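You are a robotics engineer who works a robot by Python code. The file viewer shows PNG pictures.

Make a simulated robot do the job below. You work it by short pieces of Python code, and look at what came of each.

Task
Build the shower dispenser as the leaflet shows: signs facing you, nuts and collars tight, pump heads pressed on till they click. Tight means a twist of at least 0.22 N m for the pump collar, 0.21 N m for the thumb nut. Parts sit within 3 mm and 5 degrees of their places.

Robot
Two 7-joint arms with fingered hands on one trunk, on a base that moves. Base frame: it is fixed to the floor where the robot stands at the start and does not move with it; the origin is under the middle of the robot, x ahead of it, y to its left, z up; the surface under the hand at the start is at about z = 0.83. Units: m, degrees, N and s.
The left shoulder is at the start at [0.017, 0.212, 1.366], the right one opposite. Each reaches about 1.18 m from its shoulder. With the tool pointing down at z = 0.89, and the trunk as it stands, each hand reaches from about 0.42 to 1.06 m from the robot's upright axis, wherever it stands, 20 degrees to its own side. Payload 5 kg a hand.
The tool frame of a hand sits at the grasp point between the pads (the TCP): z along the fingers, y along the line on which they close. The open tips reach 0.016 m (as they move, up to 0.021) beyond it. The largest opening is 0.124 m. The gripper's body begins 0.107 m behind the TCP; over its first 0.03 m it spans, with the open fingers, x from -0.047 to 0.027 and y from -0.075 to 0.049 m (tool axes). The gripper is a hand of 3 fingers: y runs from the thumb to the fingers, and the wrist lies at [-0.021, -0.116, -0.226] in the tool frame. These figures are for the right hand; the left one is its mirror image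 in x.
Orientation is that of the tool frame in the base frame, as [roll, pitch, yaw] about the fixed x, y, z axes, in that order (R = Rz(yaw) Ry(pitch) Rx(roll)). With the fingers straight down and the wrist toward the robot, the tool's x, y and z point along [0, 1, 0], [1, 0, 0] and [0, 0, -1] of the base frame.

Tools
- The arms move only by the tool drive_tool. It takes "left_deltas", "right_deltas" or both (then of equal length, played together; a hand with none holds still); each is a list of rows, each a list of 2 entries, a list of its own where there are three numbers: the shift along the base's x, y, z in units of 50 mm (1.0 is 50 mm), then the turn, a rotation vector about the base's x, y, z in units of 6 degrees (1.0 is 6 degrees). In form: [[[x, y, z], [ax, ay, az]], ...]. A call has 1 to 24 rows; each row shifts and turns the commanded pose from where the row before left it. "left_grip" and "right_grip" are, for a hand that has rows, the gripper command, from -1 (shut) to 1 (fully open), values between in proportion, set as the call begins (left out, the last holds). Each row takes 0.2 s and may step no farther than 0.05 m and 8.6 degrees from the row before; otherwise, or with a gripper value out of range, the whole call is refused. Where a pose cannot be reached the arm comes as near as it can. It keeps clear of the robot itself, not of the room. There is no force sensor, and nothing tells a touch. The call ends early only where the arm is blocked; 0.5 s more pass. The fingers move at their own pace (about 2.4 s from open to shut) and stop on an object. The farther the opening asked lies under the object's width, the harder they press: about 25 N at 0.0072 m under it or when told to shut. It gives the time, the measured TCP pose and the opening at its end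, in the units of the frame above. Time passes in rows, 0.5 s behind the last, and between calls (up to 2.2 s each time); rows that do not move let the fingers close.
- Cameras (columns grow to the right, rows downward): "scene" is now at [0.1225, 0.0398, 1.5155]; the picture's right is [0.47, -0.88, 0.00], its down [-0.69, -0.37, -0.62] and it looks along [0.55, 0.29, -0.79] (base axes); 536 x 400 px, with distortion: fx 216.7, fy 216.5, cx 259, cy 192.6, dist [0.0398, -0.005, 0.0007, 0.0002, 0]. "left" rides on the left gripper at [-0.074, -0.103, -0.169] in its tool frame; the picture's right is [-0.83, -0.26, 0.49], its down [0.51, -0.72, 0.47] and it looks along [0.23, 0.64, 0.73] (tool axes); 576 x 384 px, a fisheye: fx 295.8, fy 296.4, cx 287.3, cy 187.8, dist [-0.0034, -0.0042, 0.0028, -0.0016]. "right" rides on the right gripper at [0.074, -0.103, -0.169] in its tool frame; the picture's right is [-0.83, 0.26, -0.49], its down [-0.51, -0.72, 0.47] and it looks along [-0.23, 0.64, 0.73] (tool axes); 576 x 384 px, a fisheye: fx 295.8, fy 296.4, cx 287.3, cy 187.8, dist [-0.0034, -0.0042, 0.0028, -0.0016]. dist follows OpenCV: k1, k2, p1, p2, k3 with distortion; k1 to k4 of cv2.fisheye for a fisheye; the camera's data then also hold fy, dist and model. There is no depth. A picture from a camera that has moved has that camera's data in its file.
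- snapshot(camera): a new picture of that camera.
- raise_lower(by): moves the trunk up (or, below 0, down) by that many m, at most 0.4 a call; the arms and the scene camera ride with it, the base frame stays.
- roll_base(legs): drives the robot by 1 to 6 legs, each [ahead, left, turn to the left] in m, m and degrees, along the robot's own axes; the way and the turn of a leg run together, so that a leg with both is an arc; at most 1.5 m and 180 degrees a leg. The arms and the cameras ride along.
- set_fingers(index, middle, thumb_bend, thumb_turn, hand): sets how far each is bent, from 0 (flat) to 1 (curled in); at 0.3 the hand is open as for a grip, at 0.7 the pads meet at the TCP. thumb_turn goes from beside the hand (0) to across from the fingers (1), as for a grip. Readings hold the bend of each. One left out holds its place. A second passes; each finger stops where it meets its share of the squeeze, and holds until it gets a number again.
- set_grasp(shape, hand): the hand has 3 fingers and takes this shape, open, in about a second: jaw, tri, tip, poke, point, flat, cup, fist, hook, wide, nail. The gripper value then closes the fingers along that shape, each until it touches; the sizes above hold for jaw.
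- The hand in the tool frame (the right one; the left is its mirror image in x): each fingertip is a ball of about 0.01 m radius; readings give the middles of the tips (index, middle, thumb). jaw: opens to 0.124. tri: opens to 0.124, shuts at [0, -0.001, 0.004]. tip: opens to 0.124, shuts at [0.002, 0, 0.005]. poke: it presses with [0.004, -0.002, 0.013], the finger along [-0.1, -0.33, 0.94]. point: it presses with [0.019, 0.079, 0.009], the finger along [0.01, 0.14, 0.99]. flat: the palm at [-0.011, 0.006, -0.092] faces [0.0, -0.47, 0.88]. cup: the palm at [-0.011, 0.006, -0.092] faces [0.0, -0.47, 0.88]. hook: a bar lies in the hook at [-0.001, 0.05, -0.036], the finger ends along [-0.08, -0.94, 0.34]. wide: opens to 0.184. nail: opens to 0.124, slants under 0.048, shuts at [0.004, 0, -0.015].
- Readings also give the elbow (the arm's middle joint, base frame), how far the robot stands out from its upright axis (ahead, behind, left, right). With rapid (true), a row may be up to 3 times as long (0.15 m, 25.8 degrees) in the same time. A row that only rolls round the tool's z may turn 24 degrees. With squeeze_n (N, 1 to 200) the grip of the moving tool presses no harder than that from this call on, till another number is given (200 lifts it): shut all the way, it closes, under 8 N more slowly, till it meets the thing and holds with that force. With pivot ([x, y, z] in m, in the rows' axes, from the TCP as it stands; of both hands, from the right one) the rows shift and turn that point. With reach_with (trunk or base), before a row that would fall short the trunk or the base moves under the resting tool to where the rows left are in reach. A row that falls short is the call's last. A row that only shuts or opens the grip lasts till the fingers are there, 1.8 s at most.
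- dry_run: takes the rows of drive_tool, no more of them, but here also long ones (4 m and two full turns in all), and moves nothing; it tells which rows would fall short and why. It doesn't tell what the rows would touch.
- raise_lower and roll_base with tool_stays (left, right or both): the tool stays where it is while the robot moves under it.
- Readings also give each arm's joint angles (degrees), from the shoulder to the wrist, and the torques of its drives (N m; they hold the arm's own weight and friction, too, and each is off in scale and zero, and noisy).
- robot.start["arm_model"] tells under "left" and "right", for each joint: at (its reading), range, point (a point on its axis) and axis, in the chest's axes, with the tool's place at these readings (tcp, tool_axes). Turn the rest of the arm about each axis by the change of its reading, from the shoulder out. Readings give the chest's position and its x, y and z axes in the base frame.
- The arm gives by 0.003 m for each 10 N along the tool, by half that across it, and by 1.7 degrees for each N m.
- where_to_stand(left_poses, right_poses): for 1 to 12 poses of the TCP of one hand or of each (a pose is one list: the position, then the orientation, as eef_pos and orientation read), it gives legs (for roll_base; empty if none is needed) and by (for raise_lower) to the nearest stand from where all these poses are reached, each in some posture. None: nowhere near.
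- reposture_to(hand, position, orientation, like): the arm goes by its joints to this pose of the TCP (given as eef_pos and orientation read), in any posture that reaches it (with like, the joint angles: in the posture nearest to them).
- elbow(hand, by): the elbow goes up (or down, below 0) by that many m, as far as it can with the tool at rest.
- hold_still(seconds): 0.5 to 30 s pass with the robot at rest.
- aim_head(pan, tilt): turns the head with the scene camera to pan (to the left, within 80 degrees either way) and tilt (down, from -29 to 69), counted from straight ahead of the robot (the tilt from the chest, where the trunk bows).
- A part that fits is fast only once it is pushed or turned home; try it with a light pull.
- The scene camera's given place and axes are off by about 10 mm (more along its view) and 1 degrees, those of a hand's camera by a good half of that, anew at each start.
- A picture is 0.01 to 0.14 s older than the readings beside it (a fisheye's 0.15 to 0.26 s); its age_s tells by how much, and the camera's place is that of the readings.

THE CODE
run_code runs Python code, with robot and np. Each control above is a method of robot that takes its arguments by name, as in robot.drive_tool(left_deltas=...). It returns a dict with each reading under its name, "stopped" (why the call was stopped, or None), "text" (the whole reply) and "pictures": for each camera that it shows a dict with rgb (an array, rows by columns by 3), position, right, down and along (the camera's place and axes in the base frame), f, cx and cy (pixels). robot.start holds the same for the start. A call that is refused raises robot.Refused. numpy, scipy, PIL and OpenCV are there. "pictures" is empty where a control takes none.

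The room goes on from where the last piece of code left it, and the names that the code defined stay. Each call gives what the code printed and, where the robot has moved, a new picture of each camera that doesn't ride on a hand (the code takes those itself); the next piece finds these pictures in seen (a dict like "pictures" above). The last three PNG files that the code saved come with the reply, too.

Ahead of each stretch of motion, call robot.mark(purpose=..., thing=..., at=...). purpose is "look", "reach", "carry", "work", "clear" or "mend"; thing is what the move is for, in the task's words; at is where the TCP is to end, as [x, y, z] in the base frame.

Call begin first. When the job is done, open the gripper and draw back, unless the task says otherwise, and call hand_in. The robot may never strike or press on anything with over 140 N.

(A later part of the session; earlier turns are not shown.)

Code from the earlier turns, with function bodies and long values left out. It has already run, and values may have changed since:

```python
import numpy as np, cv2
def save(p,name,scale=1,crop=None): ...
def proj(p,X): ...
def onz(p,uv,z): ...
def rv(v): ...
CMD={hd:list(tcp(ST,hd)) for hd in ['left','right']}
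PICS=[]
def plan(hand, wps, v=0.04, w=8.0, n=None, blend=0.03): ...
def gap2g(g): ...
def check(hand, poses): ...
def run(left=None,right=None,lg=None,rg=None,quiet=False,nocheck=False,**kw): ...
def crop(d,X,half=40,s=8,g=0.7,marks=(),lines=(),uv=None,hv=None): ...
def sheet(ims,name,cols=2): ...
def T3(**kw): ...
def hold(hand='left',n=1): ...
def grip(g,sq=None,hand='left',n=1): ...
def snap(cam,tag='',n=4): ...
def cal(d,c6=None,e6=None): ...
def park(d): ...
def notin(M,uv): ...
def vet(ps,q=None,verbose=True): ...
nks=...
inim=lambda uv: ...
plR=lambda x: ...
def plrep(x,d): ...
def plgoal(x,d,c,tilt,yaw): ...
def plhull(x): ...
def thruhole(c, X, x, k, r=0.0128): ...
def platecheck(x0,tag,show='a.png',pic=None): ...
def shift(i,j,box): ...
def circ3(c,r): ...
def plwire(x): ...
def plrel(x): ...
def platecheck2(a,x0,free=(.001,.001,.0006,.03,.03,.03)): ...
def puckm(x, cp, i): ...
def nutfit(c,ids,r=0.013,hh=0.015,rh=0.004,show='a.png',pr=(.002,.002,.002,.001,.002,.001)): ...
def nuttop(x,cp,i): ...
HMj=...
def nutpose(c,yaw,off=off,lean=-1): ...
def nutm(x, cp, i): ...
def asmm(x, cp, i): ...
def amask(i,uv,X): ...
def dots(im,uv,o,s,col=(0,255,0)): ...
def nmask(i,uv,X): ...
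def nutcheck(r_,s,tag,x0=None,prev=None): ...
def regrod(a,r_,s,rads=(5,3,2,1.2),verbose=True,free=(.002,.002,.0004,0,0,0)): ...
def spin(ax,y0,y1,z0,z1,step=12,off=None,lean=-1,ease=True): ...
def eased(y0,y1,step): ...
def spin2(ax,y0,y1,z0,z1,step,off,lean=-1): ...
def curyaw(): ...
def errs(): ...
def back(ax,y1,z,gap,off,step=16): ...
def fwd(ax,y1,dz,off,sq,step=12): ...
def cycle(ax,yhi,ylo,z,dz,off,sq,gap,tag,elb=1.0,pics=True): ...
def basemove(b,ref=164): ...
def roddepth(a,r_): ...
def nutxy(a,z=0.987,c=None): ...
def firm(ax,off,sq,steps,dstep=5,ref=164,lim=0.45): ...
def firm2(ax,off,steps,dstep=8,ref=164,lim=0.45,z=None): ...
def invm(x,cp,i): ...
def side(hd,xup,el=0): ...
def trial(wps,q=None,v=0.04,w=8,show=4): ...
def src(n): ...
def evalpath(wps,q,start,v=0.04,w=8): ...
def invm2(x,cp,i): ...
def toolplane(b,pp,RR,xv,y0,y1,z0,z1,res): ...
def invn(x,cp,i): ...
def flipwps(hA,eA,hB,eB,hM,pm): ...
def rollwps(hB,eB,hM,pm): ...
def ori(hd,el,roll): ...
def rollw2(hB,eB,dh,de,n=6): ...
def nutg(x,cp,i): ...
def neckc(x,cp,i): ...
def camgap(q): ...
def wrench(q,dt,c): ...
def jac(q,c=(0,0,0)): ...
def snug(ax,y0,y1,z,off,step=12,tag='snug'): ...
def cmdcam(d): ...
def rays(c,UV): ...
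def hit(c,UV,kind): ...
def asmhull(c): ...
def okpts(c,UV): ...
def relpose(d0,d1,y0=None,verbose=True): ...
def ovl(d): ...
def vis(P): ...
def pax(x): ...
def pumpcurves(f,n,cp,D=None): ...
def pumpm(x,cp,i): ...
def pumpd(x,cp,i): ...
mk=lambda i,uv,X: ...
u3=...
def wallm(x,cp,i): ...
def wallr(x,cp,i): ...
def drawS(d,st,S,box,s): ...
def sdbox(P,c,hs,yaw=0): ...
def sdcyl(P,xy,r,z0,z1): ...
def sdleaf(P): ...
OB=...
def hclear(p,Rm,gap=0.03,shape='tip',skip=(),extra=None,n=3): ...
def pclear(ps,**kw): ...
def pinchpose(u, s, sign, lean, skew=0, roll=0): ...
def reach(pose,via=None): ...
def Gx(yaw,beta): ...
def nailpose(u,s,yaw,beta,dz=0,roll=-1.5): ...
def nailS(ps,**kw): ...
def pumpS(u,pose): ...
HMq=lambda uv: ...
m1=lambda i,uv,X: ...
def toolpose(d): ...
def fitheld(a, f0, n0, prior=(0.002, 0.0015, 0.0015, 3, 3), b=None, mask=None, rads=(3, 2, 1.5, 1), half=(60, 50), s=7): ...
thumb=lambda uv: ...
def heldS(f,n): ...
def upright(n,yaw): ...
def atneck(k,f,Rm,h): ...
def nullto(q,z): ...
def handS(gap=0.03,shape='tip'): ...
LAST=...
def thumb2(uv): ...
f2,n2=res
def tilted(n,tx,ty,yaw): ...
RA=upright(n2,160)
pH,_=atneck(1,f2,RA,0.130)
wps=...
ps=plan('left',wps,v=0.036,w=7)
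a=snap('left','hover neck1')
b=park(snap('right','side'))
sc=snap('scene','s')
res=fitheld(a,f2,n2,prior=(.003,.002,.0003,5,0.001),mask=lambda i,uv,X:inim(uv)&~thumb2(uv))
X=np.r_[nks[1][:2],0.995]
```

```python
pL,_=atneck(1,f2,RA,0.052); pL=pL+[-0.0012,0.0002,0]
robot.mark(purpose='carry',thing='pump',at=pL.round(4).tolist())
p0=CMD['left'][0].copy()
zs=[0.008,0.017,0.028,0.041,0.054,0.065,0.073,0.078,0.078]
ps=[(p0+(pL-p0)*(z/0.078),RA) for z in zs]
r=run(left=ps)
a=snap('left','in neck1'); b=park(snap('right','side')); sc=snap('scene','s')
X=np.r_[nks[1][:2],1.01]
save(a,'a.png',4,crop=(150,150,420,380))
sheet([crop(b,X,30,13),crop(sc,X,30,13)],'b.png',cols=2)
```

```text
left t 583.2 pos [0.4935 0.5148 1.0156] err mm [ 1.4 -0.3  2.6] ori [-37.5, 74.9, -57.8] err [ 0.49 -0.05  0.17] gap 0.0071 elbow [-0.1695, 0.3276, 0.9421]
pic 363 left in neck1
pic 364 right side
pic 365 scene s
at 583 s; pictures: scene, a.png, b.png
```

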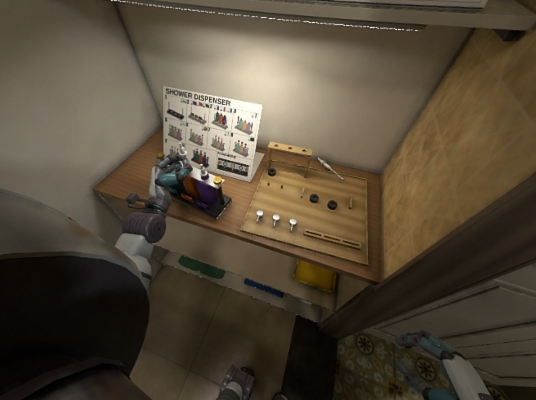

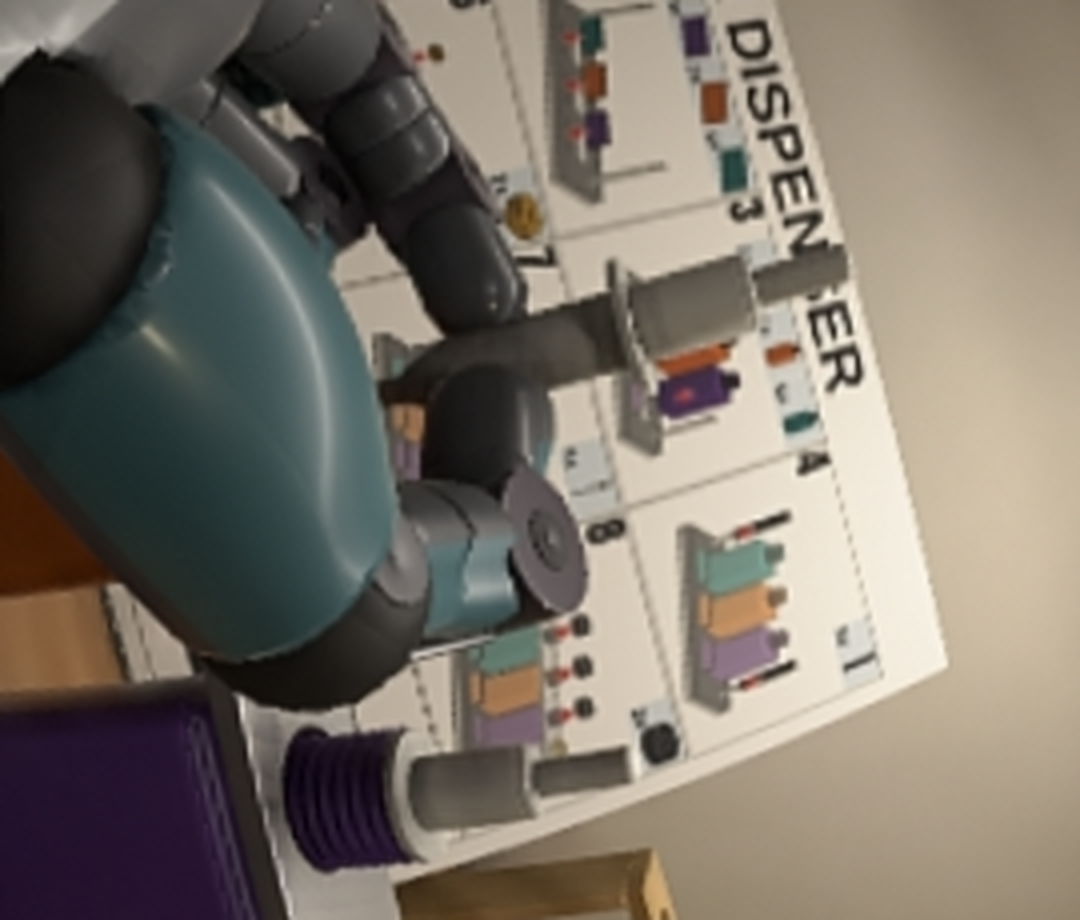

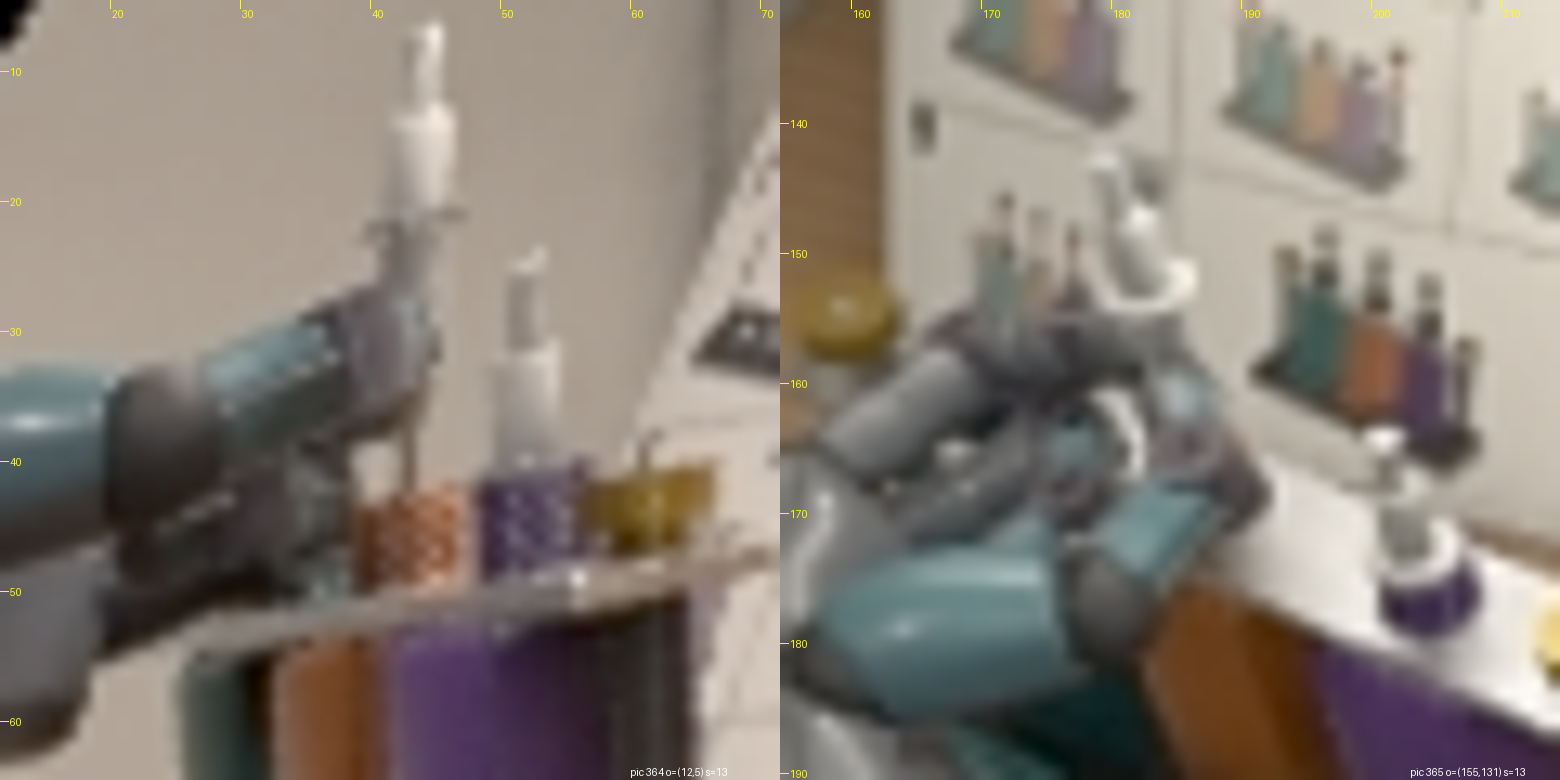

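```python
robot.mark(purpose='clear',thing='pump',at=CMD['left'][0].round(4).tolist())
grip(0.017,n=2)
b0=park(snap('right','side'))
grip(0.033,n=2)
print(errs())
a=snap('left','released'); b=park(snap('right','side')); sc=snap('scene','s')
X=np.r_[nks[1][:2],1.01]
save(a,'a.png',4,crop=(150,150,420,380))
sheet([crop(b0,X,30,10),crop(b,X,30,10),crop(sc,X,30,10)],'b.png',cols=3)
```

```text
left t 584.9 pos [0.4922 0.516  1.0158] err mm [0.1 0.9 2.8] ori [-37.5, 74.9, -57.8] err [ 0.49 -0.05  0.17] gap 0.0169 elbow [-0.1695, 0.3276, 0.9421]
tips [[-0.0053, 0.0182, -0.0137], [0.0126, -0.0058, -0.0579], [-0.0028, -0.0206, -0.0169]] bend [0.73, 0.94, 0.5, 1.0]
pic 366 right side
left t 586.1 pos [0.4922 0.5157 1.0161] err mm [0.1 0.6 3.1] ori [-37.8, 75.1, -58.0] err [0.62 0.12 0.26] gap 0.0348 elbow [-0.1695, 0.3276, 0.9421]
tips [[-0.003, 0.0274, -0.0145], [0.0128, -0.0052, -0.0552], [-0.0036, -0.0271, -0.0173]] bend [0.7, 0.93, 0.5, 1.0]
(array([0.1, 0.6, 3.1]), array([0.62, 0.12, 0.26]))
pic 367 left released
pic 368 right side
pic 369 scene s
at 586 s; pictures: scene, a.png, b.png
```

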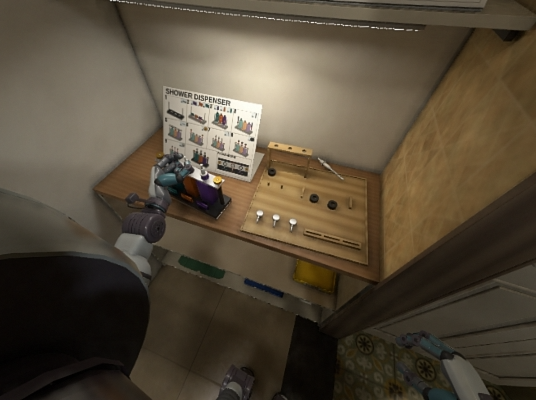

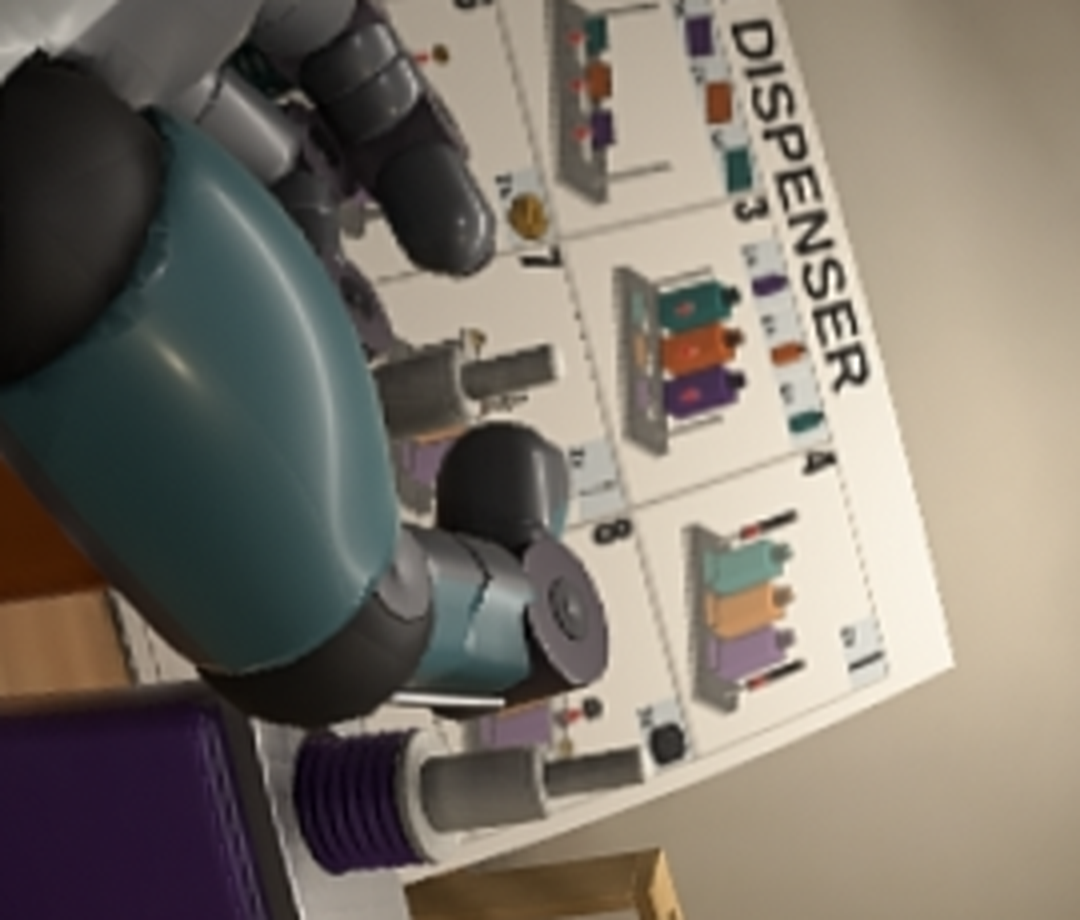

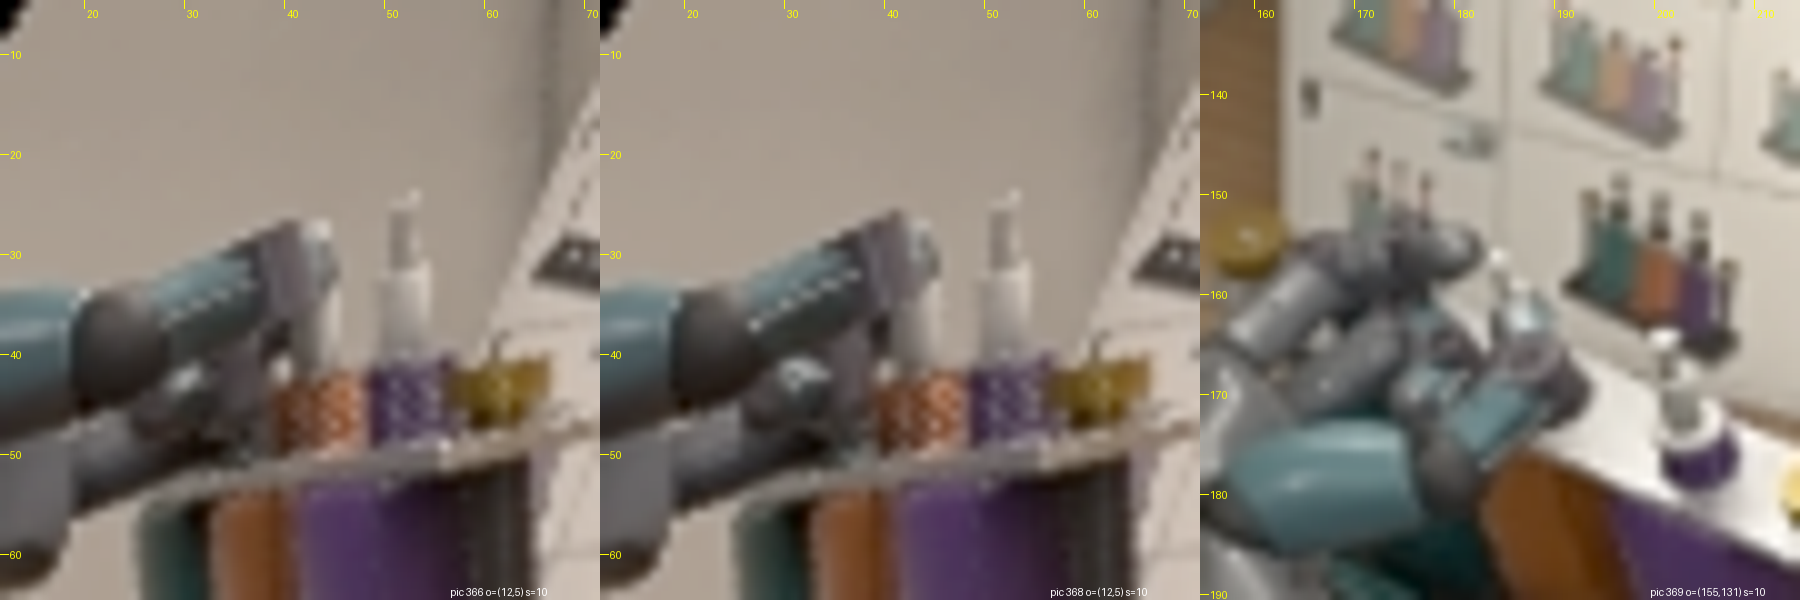

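```python
OB['pumpM']=lambda P: np.minimum(sdcyl(P,nks[1][:2],0.0075,0.9875,1.010),sdcyl(P,nks[1][:2],0.0035,0.9875,1.028))
f3=np.array(u3[:3]); n3=pax(u3)
# which stored pictures see pump 3 well?
cands=[]
for i,d in (PICS.items() if hasattr(PICS,'items') else enumerate(PICS)):
    try:
        c=cal(d)
        if d.get('cam',d.get('name'))=='right': continue
        X=np.array([f3-0.05*n3,f3-0.06*n3]); uv=proj(c,X)
        dist=np.linalg.norm(X[0]-c['position'])
        if (X[0]-c['position'])@np.array(c['along'])>0 and 10<uv[0,0]<560 and 10<uv[0,1]<375 and d['rgb'].shape[1]==576 and notin(HMj,uv).all():
            cands.append((round(dist,3),i,uv[0].round().tolist()))
    except Exception as e: pass
print(sorted(cands)[:12])
```

```text
[(np.float64(0.246), 244, [214.0, 371.0]), (np.float64(0.273), 242, [240.0, 370.0]), (np.float64(0.389), 63, [283.0, 233.0]), (np.float64(0.389), 64, [283.0, 233.0]), (np.float64(0.395), 141, [276.0, 45.0]), (np.float64(0.396), 105, [378.0, 92.0]), (np.float64(0.396), 139, [276.0, 49.0]), (np.float64(0.397), 146, [275.0, 46.0]), (np.float64(0.399), 143, [279.0, 52.0]), (np.float64(0.399), 145, [264.0, 57.0]), (np.float64(0.4), 137, [281.0, 54.0]), (np.float64(0.407), 60, [332.0, 220.0])]
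at 586 s; pictures: none, as the robot has not moved
```

```python
mks=[f3+s*n3 for s in (0,-0.02,-0.04,-0.06,-0.08,-0.1)]
sheet([crop(PICS[i],f3-0.04*n3,60,7,marks=mks) for i in (244,242,63,141)],'a.png',cols=2)
sheet([crop(sc,f3-0.04*n3,24,24,marks=mks)],'b.png',cols=1)
```

```text
at 586 s; pictures: a.png, b.png
```

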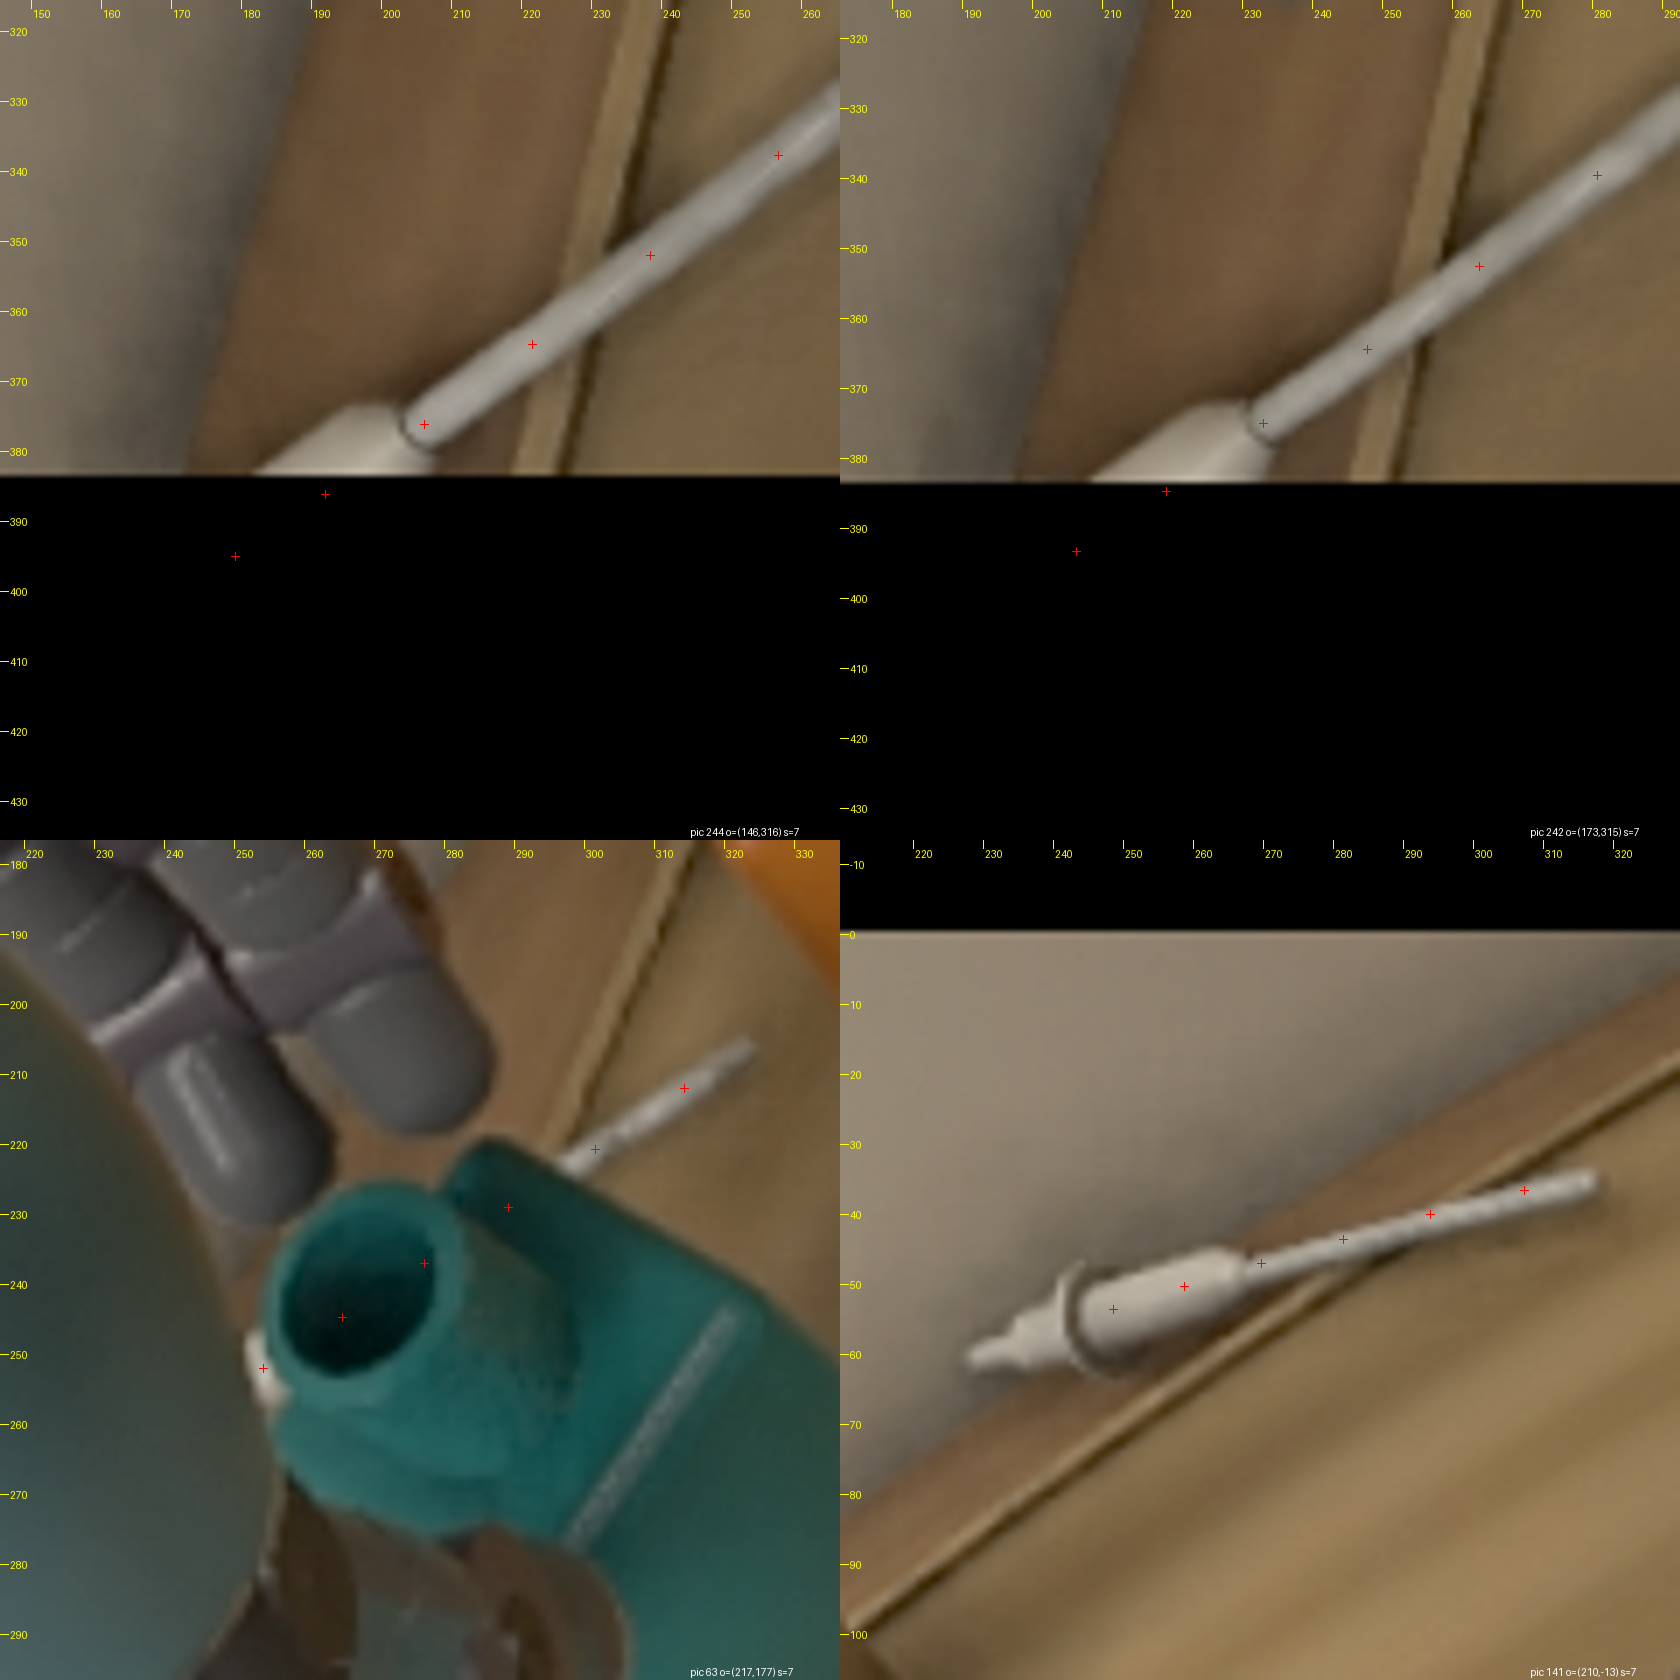

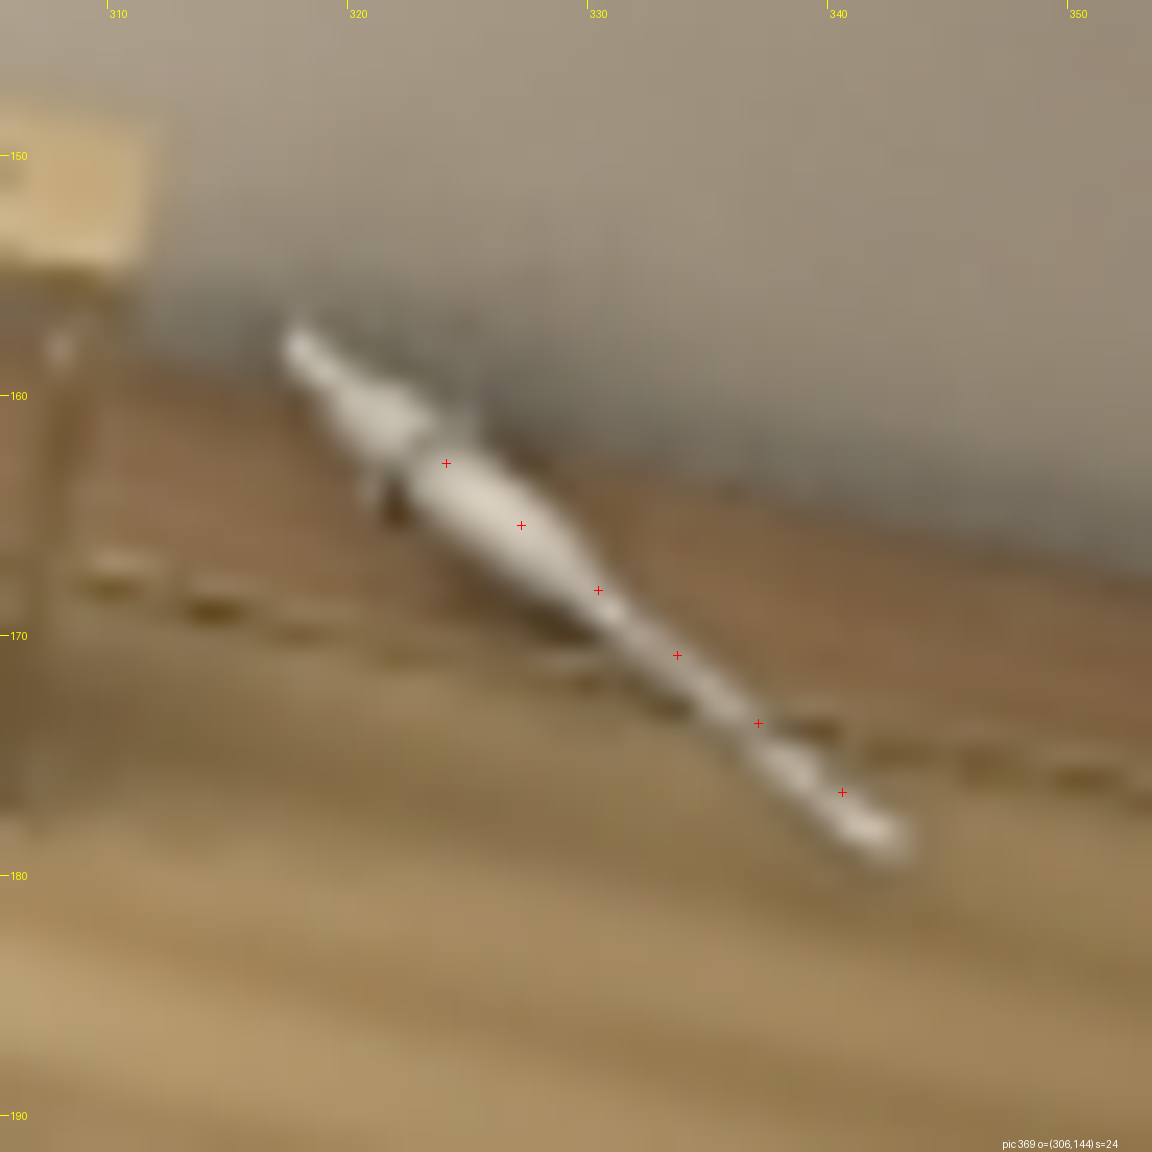

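```python
pg3,Rg3=nailpose(u3,-0.101,64,0,0,-2)
print(pg3,Rg3.round(3),hclear(pg3+[0,0,0.003],Rg3,0.02,'nail'))
p0,R0=CMD['left']
ph3=pg3+[0,0,0.045]
wps=[(p0+[-0.008,0.002,0.022],R0),(p0+[-0.005,-0.005,0.07],R0),(np.array([0.555,0.41,1.12]),Gx(140,75)),(np.array([0.67,0.22,1.06]),Gx(105,35)),(np.array([0.80,0.06,0.96]),Gx(70,4)),(ph3,Rg3)]
ps=plan('left',wps,v=0.04,w=8)
print(len(ps)); trial(wps,show=3)
print(pclear(ps,gap=0.034,shape='nail'))
print(vet(ps))
print(check('left',ps))
```

```text
[0.8307 0.0458 0.8317] [[ 0.438  0.898  0.031]
 [ 0.899 -0.438 -0.015]
 [ 0.     0.035 -0.999]] [(0.0092, 'table', 0), (0.0332, 'back', 20), (0.0445, 'rack', 12)]
23
0 [0.487 0.516 1.031] [-18.  12.  29. 121.  32.  -6.  96.] elb [-0.18  0.33  0.94] err 0.0 marg 23.0 [0.17 0.47 0.34 0.11]
3 [0.512 0.473 1.097] [-17.  19.  30. 129.  31. -21.  95.] elb [-0.16  0.39  0.96] err 0.0 marg 15.0 [0.15 0.4  0.33 0.17]
6 [0.558 0.404 1.117] [-13.  38.  24. 132.  33. -36.  92.] elb [-0.1   0.52  1.01] err 0.0 marg 12.0 [0.13 0.3  0.22 0.23]
9 [0.611 0.318 1.091] [  2.  54.   4. 128.  37. -45.  87.] elb [0.01 0.6  1.08] err 0.0 marg 16.0 [0.11 0.22 0.15 0.23]
12 [0.663 0.231 1.064] [ 32.  53. -22. 120.  45. -60.  71.] elb [0.16 0.59 1.1 ] err 0.0 marg 24.0 [0.1  0.13 0.19 0.2 ]
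15 [0.728 0.149 1.015] [ 48.  42. -39. 107.  44. -66.  49.] elb [0.27 0.51 1.09] err 0.0 marg 37.0 [0.06 0.09 0.28 0.15]
18 [0.795 0.067 0.963] [ 60.  29. -51.  89.  43. -67.  28.] elb [0.36 0.42 1.11] err 0.0 marg 48.0 [0.05 0.11 0.38 0.15]
21 [0.831 0.046 0.877] [ 60.  24. -56.  77.  41. -56.  17.] elb [0.37 0.38 1.09] err 0.0 marg 47.0 [0.04 0.19 0.42 0.13]
21 [0.831 0.046 0.877] [ 60.  24. -56.  77.  41. -56.  17.] elb [0.37 0.38 1.09] err 0.0 marg 47.0 [0.04 0.19 0.42 0.13]
[(0.0117, 'pumpM', 17, 0), (0.0119, 'neck1', 18, 0), (0.0141, 'plate', 19, 0), (0.0148, 'neck0', 2, 0)]
rows 23 clear asm/shelf/wall/table [0.045 0.091 0.148 0.104] err 0.0 margin [ 48.  34.  91.  12. 118.  48.  75.] end [ 60.  24. -56.  77.  41. -56.  17.] [0.37 0.38 1.09]
True
(True, 'every row is in reach')
at 586 s; pictures: scene
```

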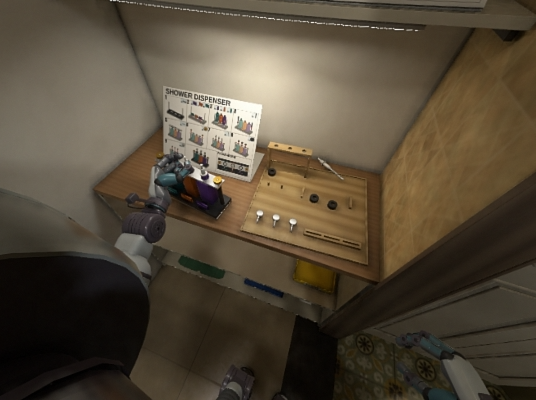

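```python
robot.mark(purpose='reach',thing='pump',at=ph3.round(4).tolist())
r=run(left=ps+[ps[-1]])
print(LAST['left_joint angles'])
a=snap('left','hover3'); b=park(snap('right','side')); sc=snap('scene','s')
save(a,'a.png',2)
X=np.r_[nks[1][:2],1.0]
sheet([crop(b,X,30,13),crop(sc,X,30,13)],'b.png',cols=2)
```

```text
left t 591.4 pos [0.8326 0.0455 0.8799] err mm [ 1.9 -0.3  3.2] ori [178.1, -0.2, 63.6] err [ 0.22  0.   -0.4 ] gap 0.0334 elbow [0.3704, 0.3743, 1.0841]
[58.9, 23.3, -53.4, 76.3, 40.2, -57.1, 14.7]
pic 370 left hover3
pic 371 right side
pic 372 scene s
at 591 s; pictures: scene, a.png, b.png
```

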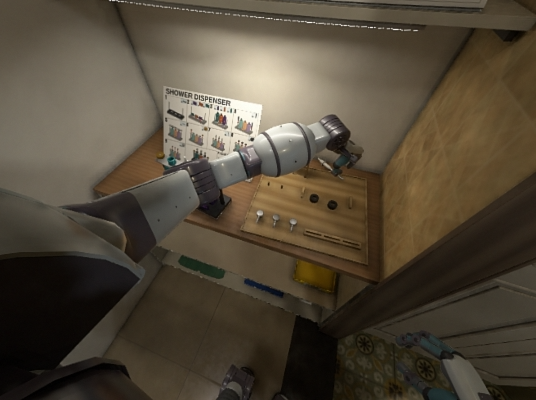

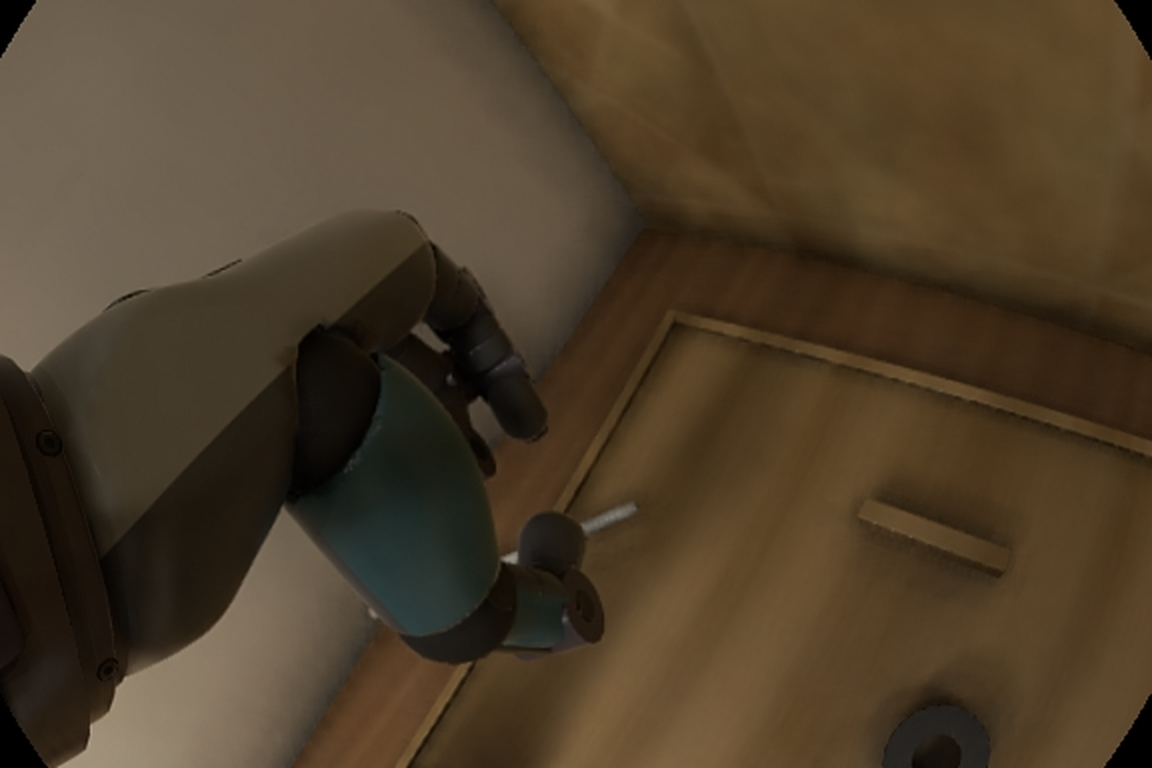

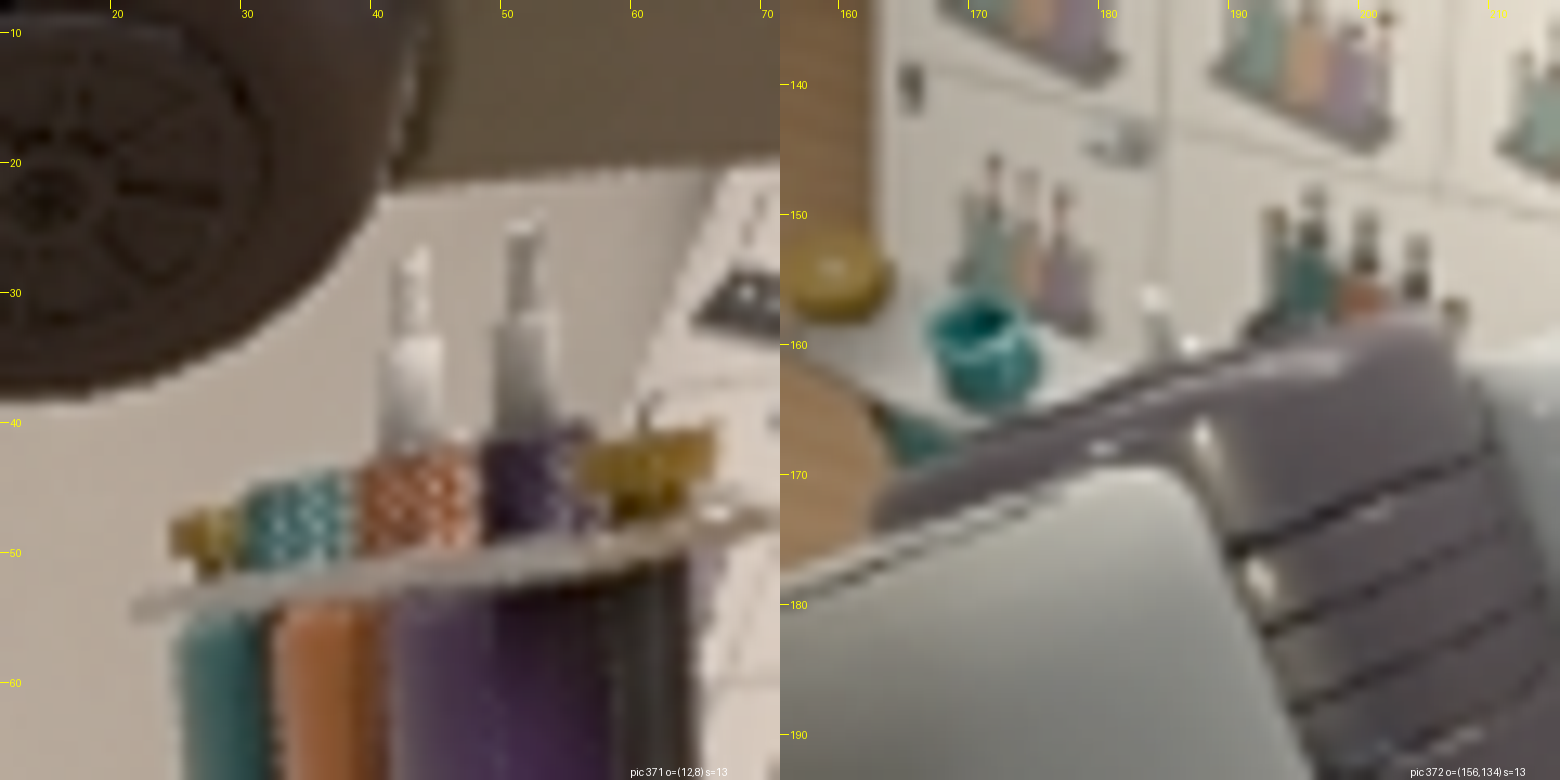

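```python
mks=[f3+s*n3 for s in (-0.06,-0.08,-0.1,-0.1142)]
sheet([crop(a,f3-0.1*n3,55,10,marks=mks)],'a.png',cols=1)
c=cal(a)
for uv in [(318,253.5),(293,263.5),(253,280)]:
    print(uv,onz(c,uv,0.8477),onz(c,uv,0.845))
for uv in [(338,160),(283,252),(232,340)]:
    print('rim in',uv,onz(c,uv,0.8415))
```

```text
(318, 253.5) [0.8192 0.0305 0.8477] [0.8209 0.0306 0.845 ]
(293, 263.5) [0.8315 0.0499 0.8477] [0.8333 0.0502 0.845 ]
(253, 280) [0.8522 0.0848 0.8477] [0.8543 0.0856 0.845 ]
rim in (338, 160) [ 0.8694 -0.0478  0.8415]
rim in (283, 252) [0.8516 0.0494 0.8415]
rim in (232, 340) [0.831  0.1385 0.8415]
at 591 s; pictures: a.png
```

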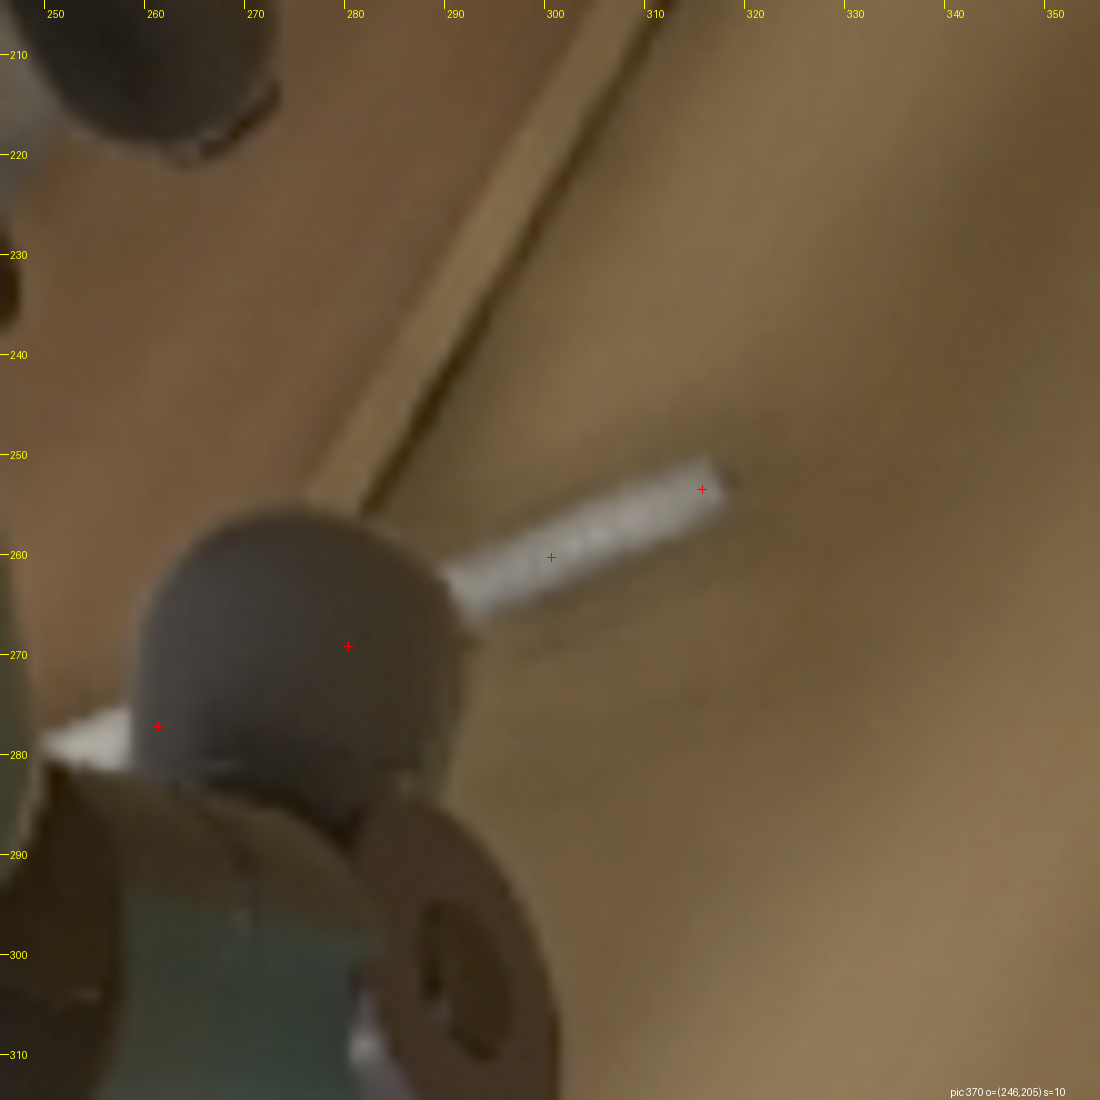

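```python
pg3,Rg3=nailpose(u3,-0.102,64,0,0,-2)
p2=np.r_[pg3[:2]+[-0.0012,0.0002],0.8325]
robot.mark(purpose='reach',thing='pump',at=p2.round(4).tolist())
p0=CMD['left'][0].copy()
ps=[(p0+(p2-p0)*t,Rg3) for t in (0.2,0.42,0.62,0.78,0.89,0.96,1.0,1.0)]
r=run(left=ps,lg=gap2g(0.015))
print(errs(), LAST['left_fingertips'])
a=snap('left','at tube3')
sheet([crop(a,f3-0.1*n3,55,10,marks=mks)],'a.png',cols=1)
```

```text
left t 593.1 pos [0.8315 0.045  0.8338] err mm [ 2.5 -0.2  1.3] ori [178.1, -0.1, 63.6] err [ 0.13  0.05 -0.4 ] gap 0.0157 elbow [0.3584, 0.3639, 1.0722]
(array([ 2.5, -0.2,  1.3]), array([ 0.13,  0.05, -0.4 ])) [[-0.0056, 0.017, -0.0143], [0.0125, -0.0054, -0.0573], [-0.0026, -0.0188, -0.0164]]
pic 373 left at tube3
at 593 s; pictures: scene, a.png
```

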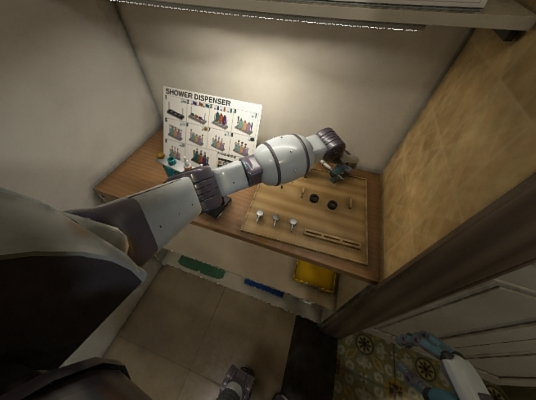

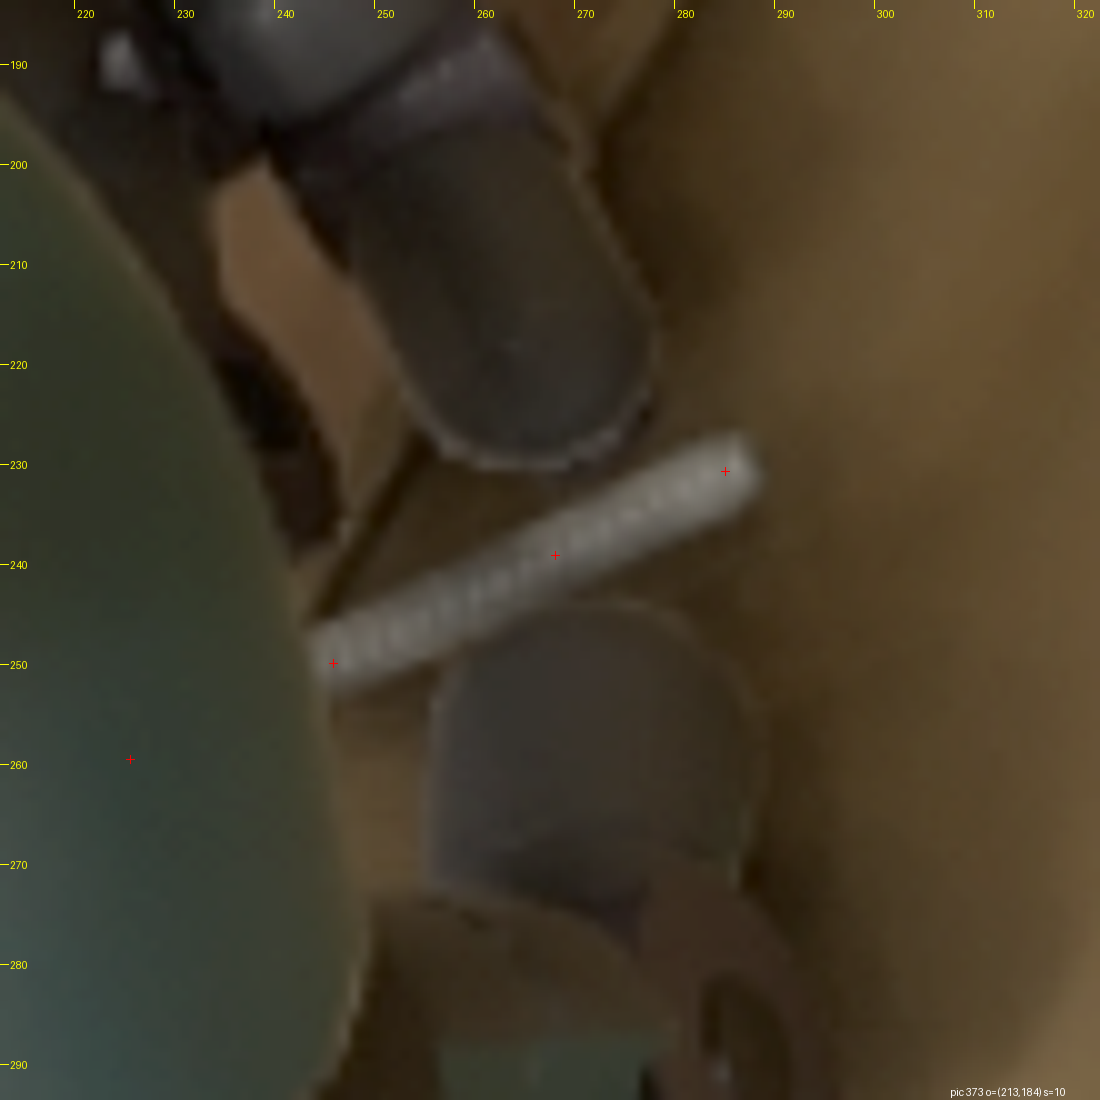

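```python
p3=p2+[-0.0004,0,-0.0016]
r=run(left=[(p3,Rg3)])
print(errs())
r=run(left=hold('left',5),lg=-1,squeeze_n=10)
print(errs(), LAST['left_fingertips'],LAST['left_finger_gap'])
a=snap('left','pinch tube3'); sc=snap('scene','s')
sheet([crop(a,f3-0.1*n3,45,9,marks=mks),crop(sc,f3-0.04*n3,27,15,marks=mks)],'a.png',cols=2)
```

```text
left t 593.6 pos [0.8303 0.0466 0.8331] err mm [1.7 1.4 2.2] ori [178.1, -0.1, 63.6] err [ 0.13  0.05 -0.4 ] gap 0.0154 elbow [0.3612, 0.3638, 1.0713]
(array([1.7, 1.4, 2.2]), array([ 0.13,  0.05, -0.4 ]))
left t 595.7 pos [0.8303 0.0469 0.8329] err mm [1.7 1.7 2. ] ori [178.1, -0.1, 63.6] err [ 0.13  0.05 -0.4 ] gap 0.0001 elbow [0.3612, 0.3638, 1.0713]
(array([1.7, 1.7, 2. ]), array([ 0.13,  0.05, -0.4 ])) [[-0.0063, 0.0079, -0.0158], [0.013, -0.0031, -0.0698], [-0.0025, -0.0124, -0.0172]] 0.0001
pic 374 left pinch tube3
pic 375 scene s
at 596 s; pictures: scene, a.png
```

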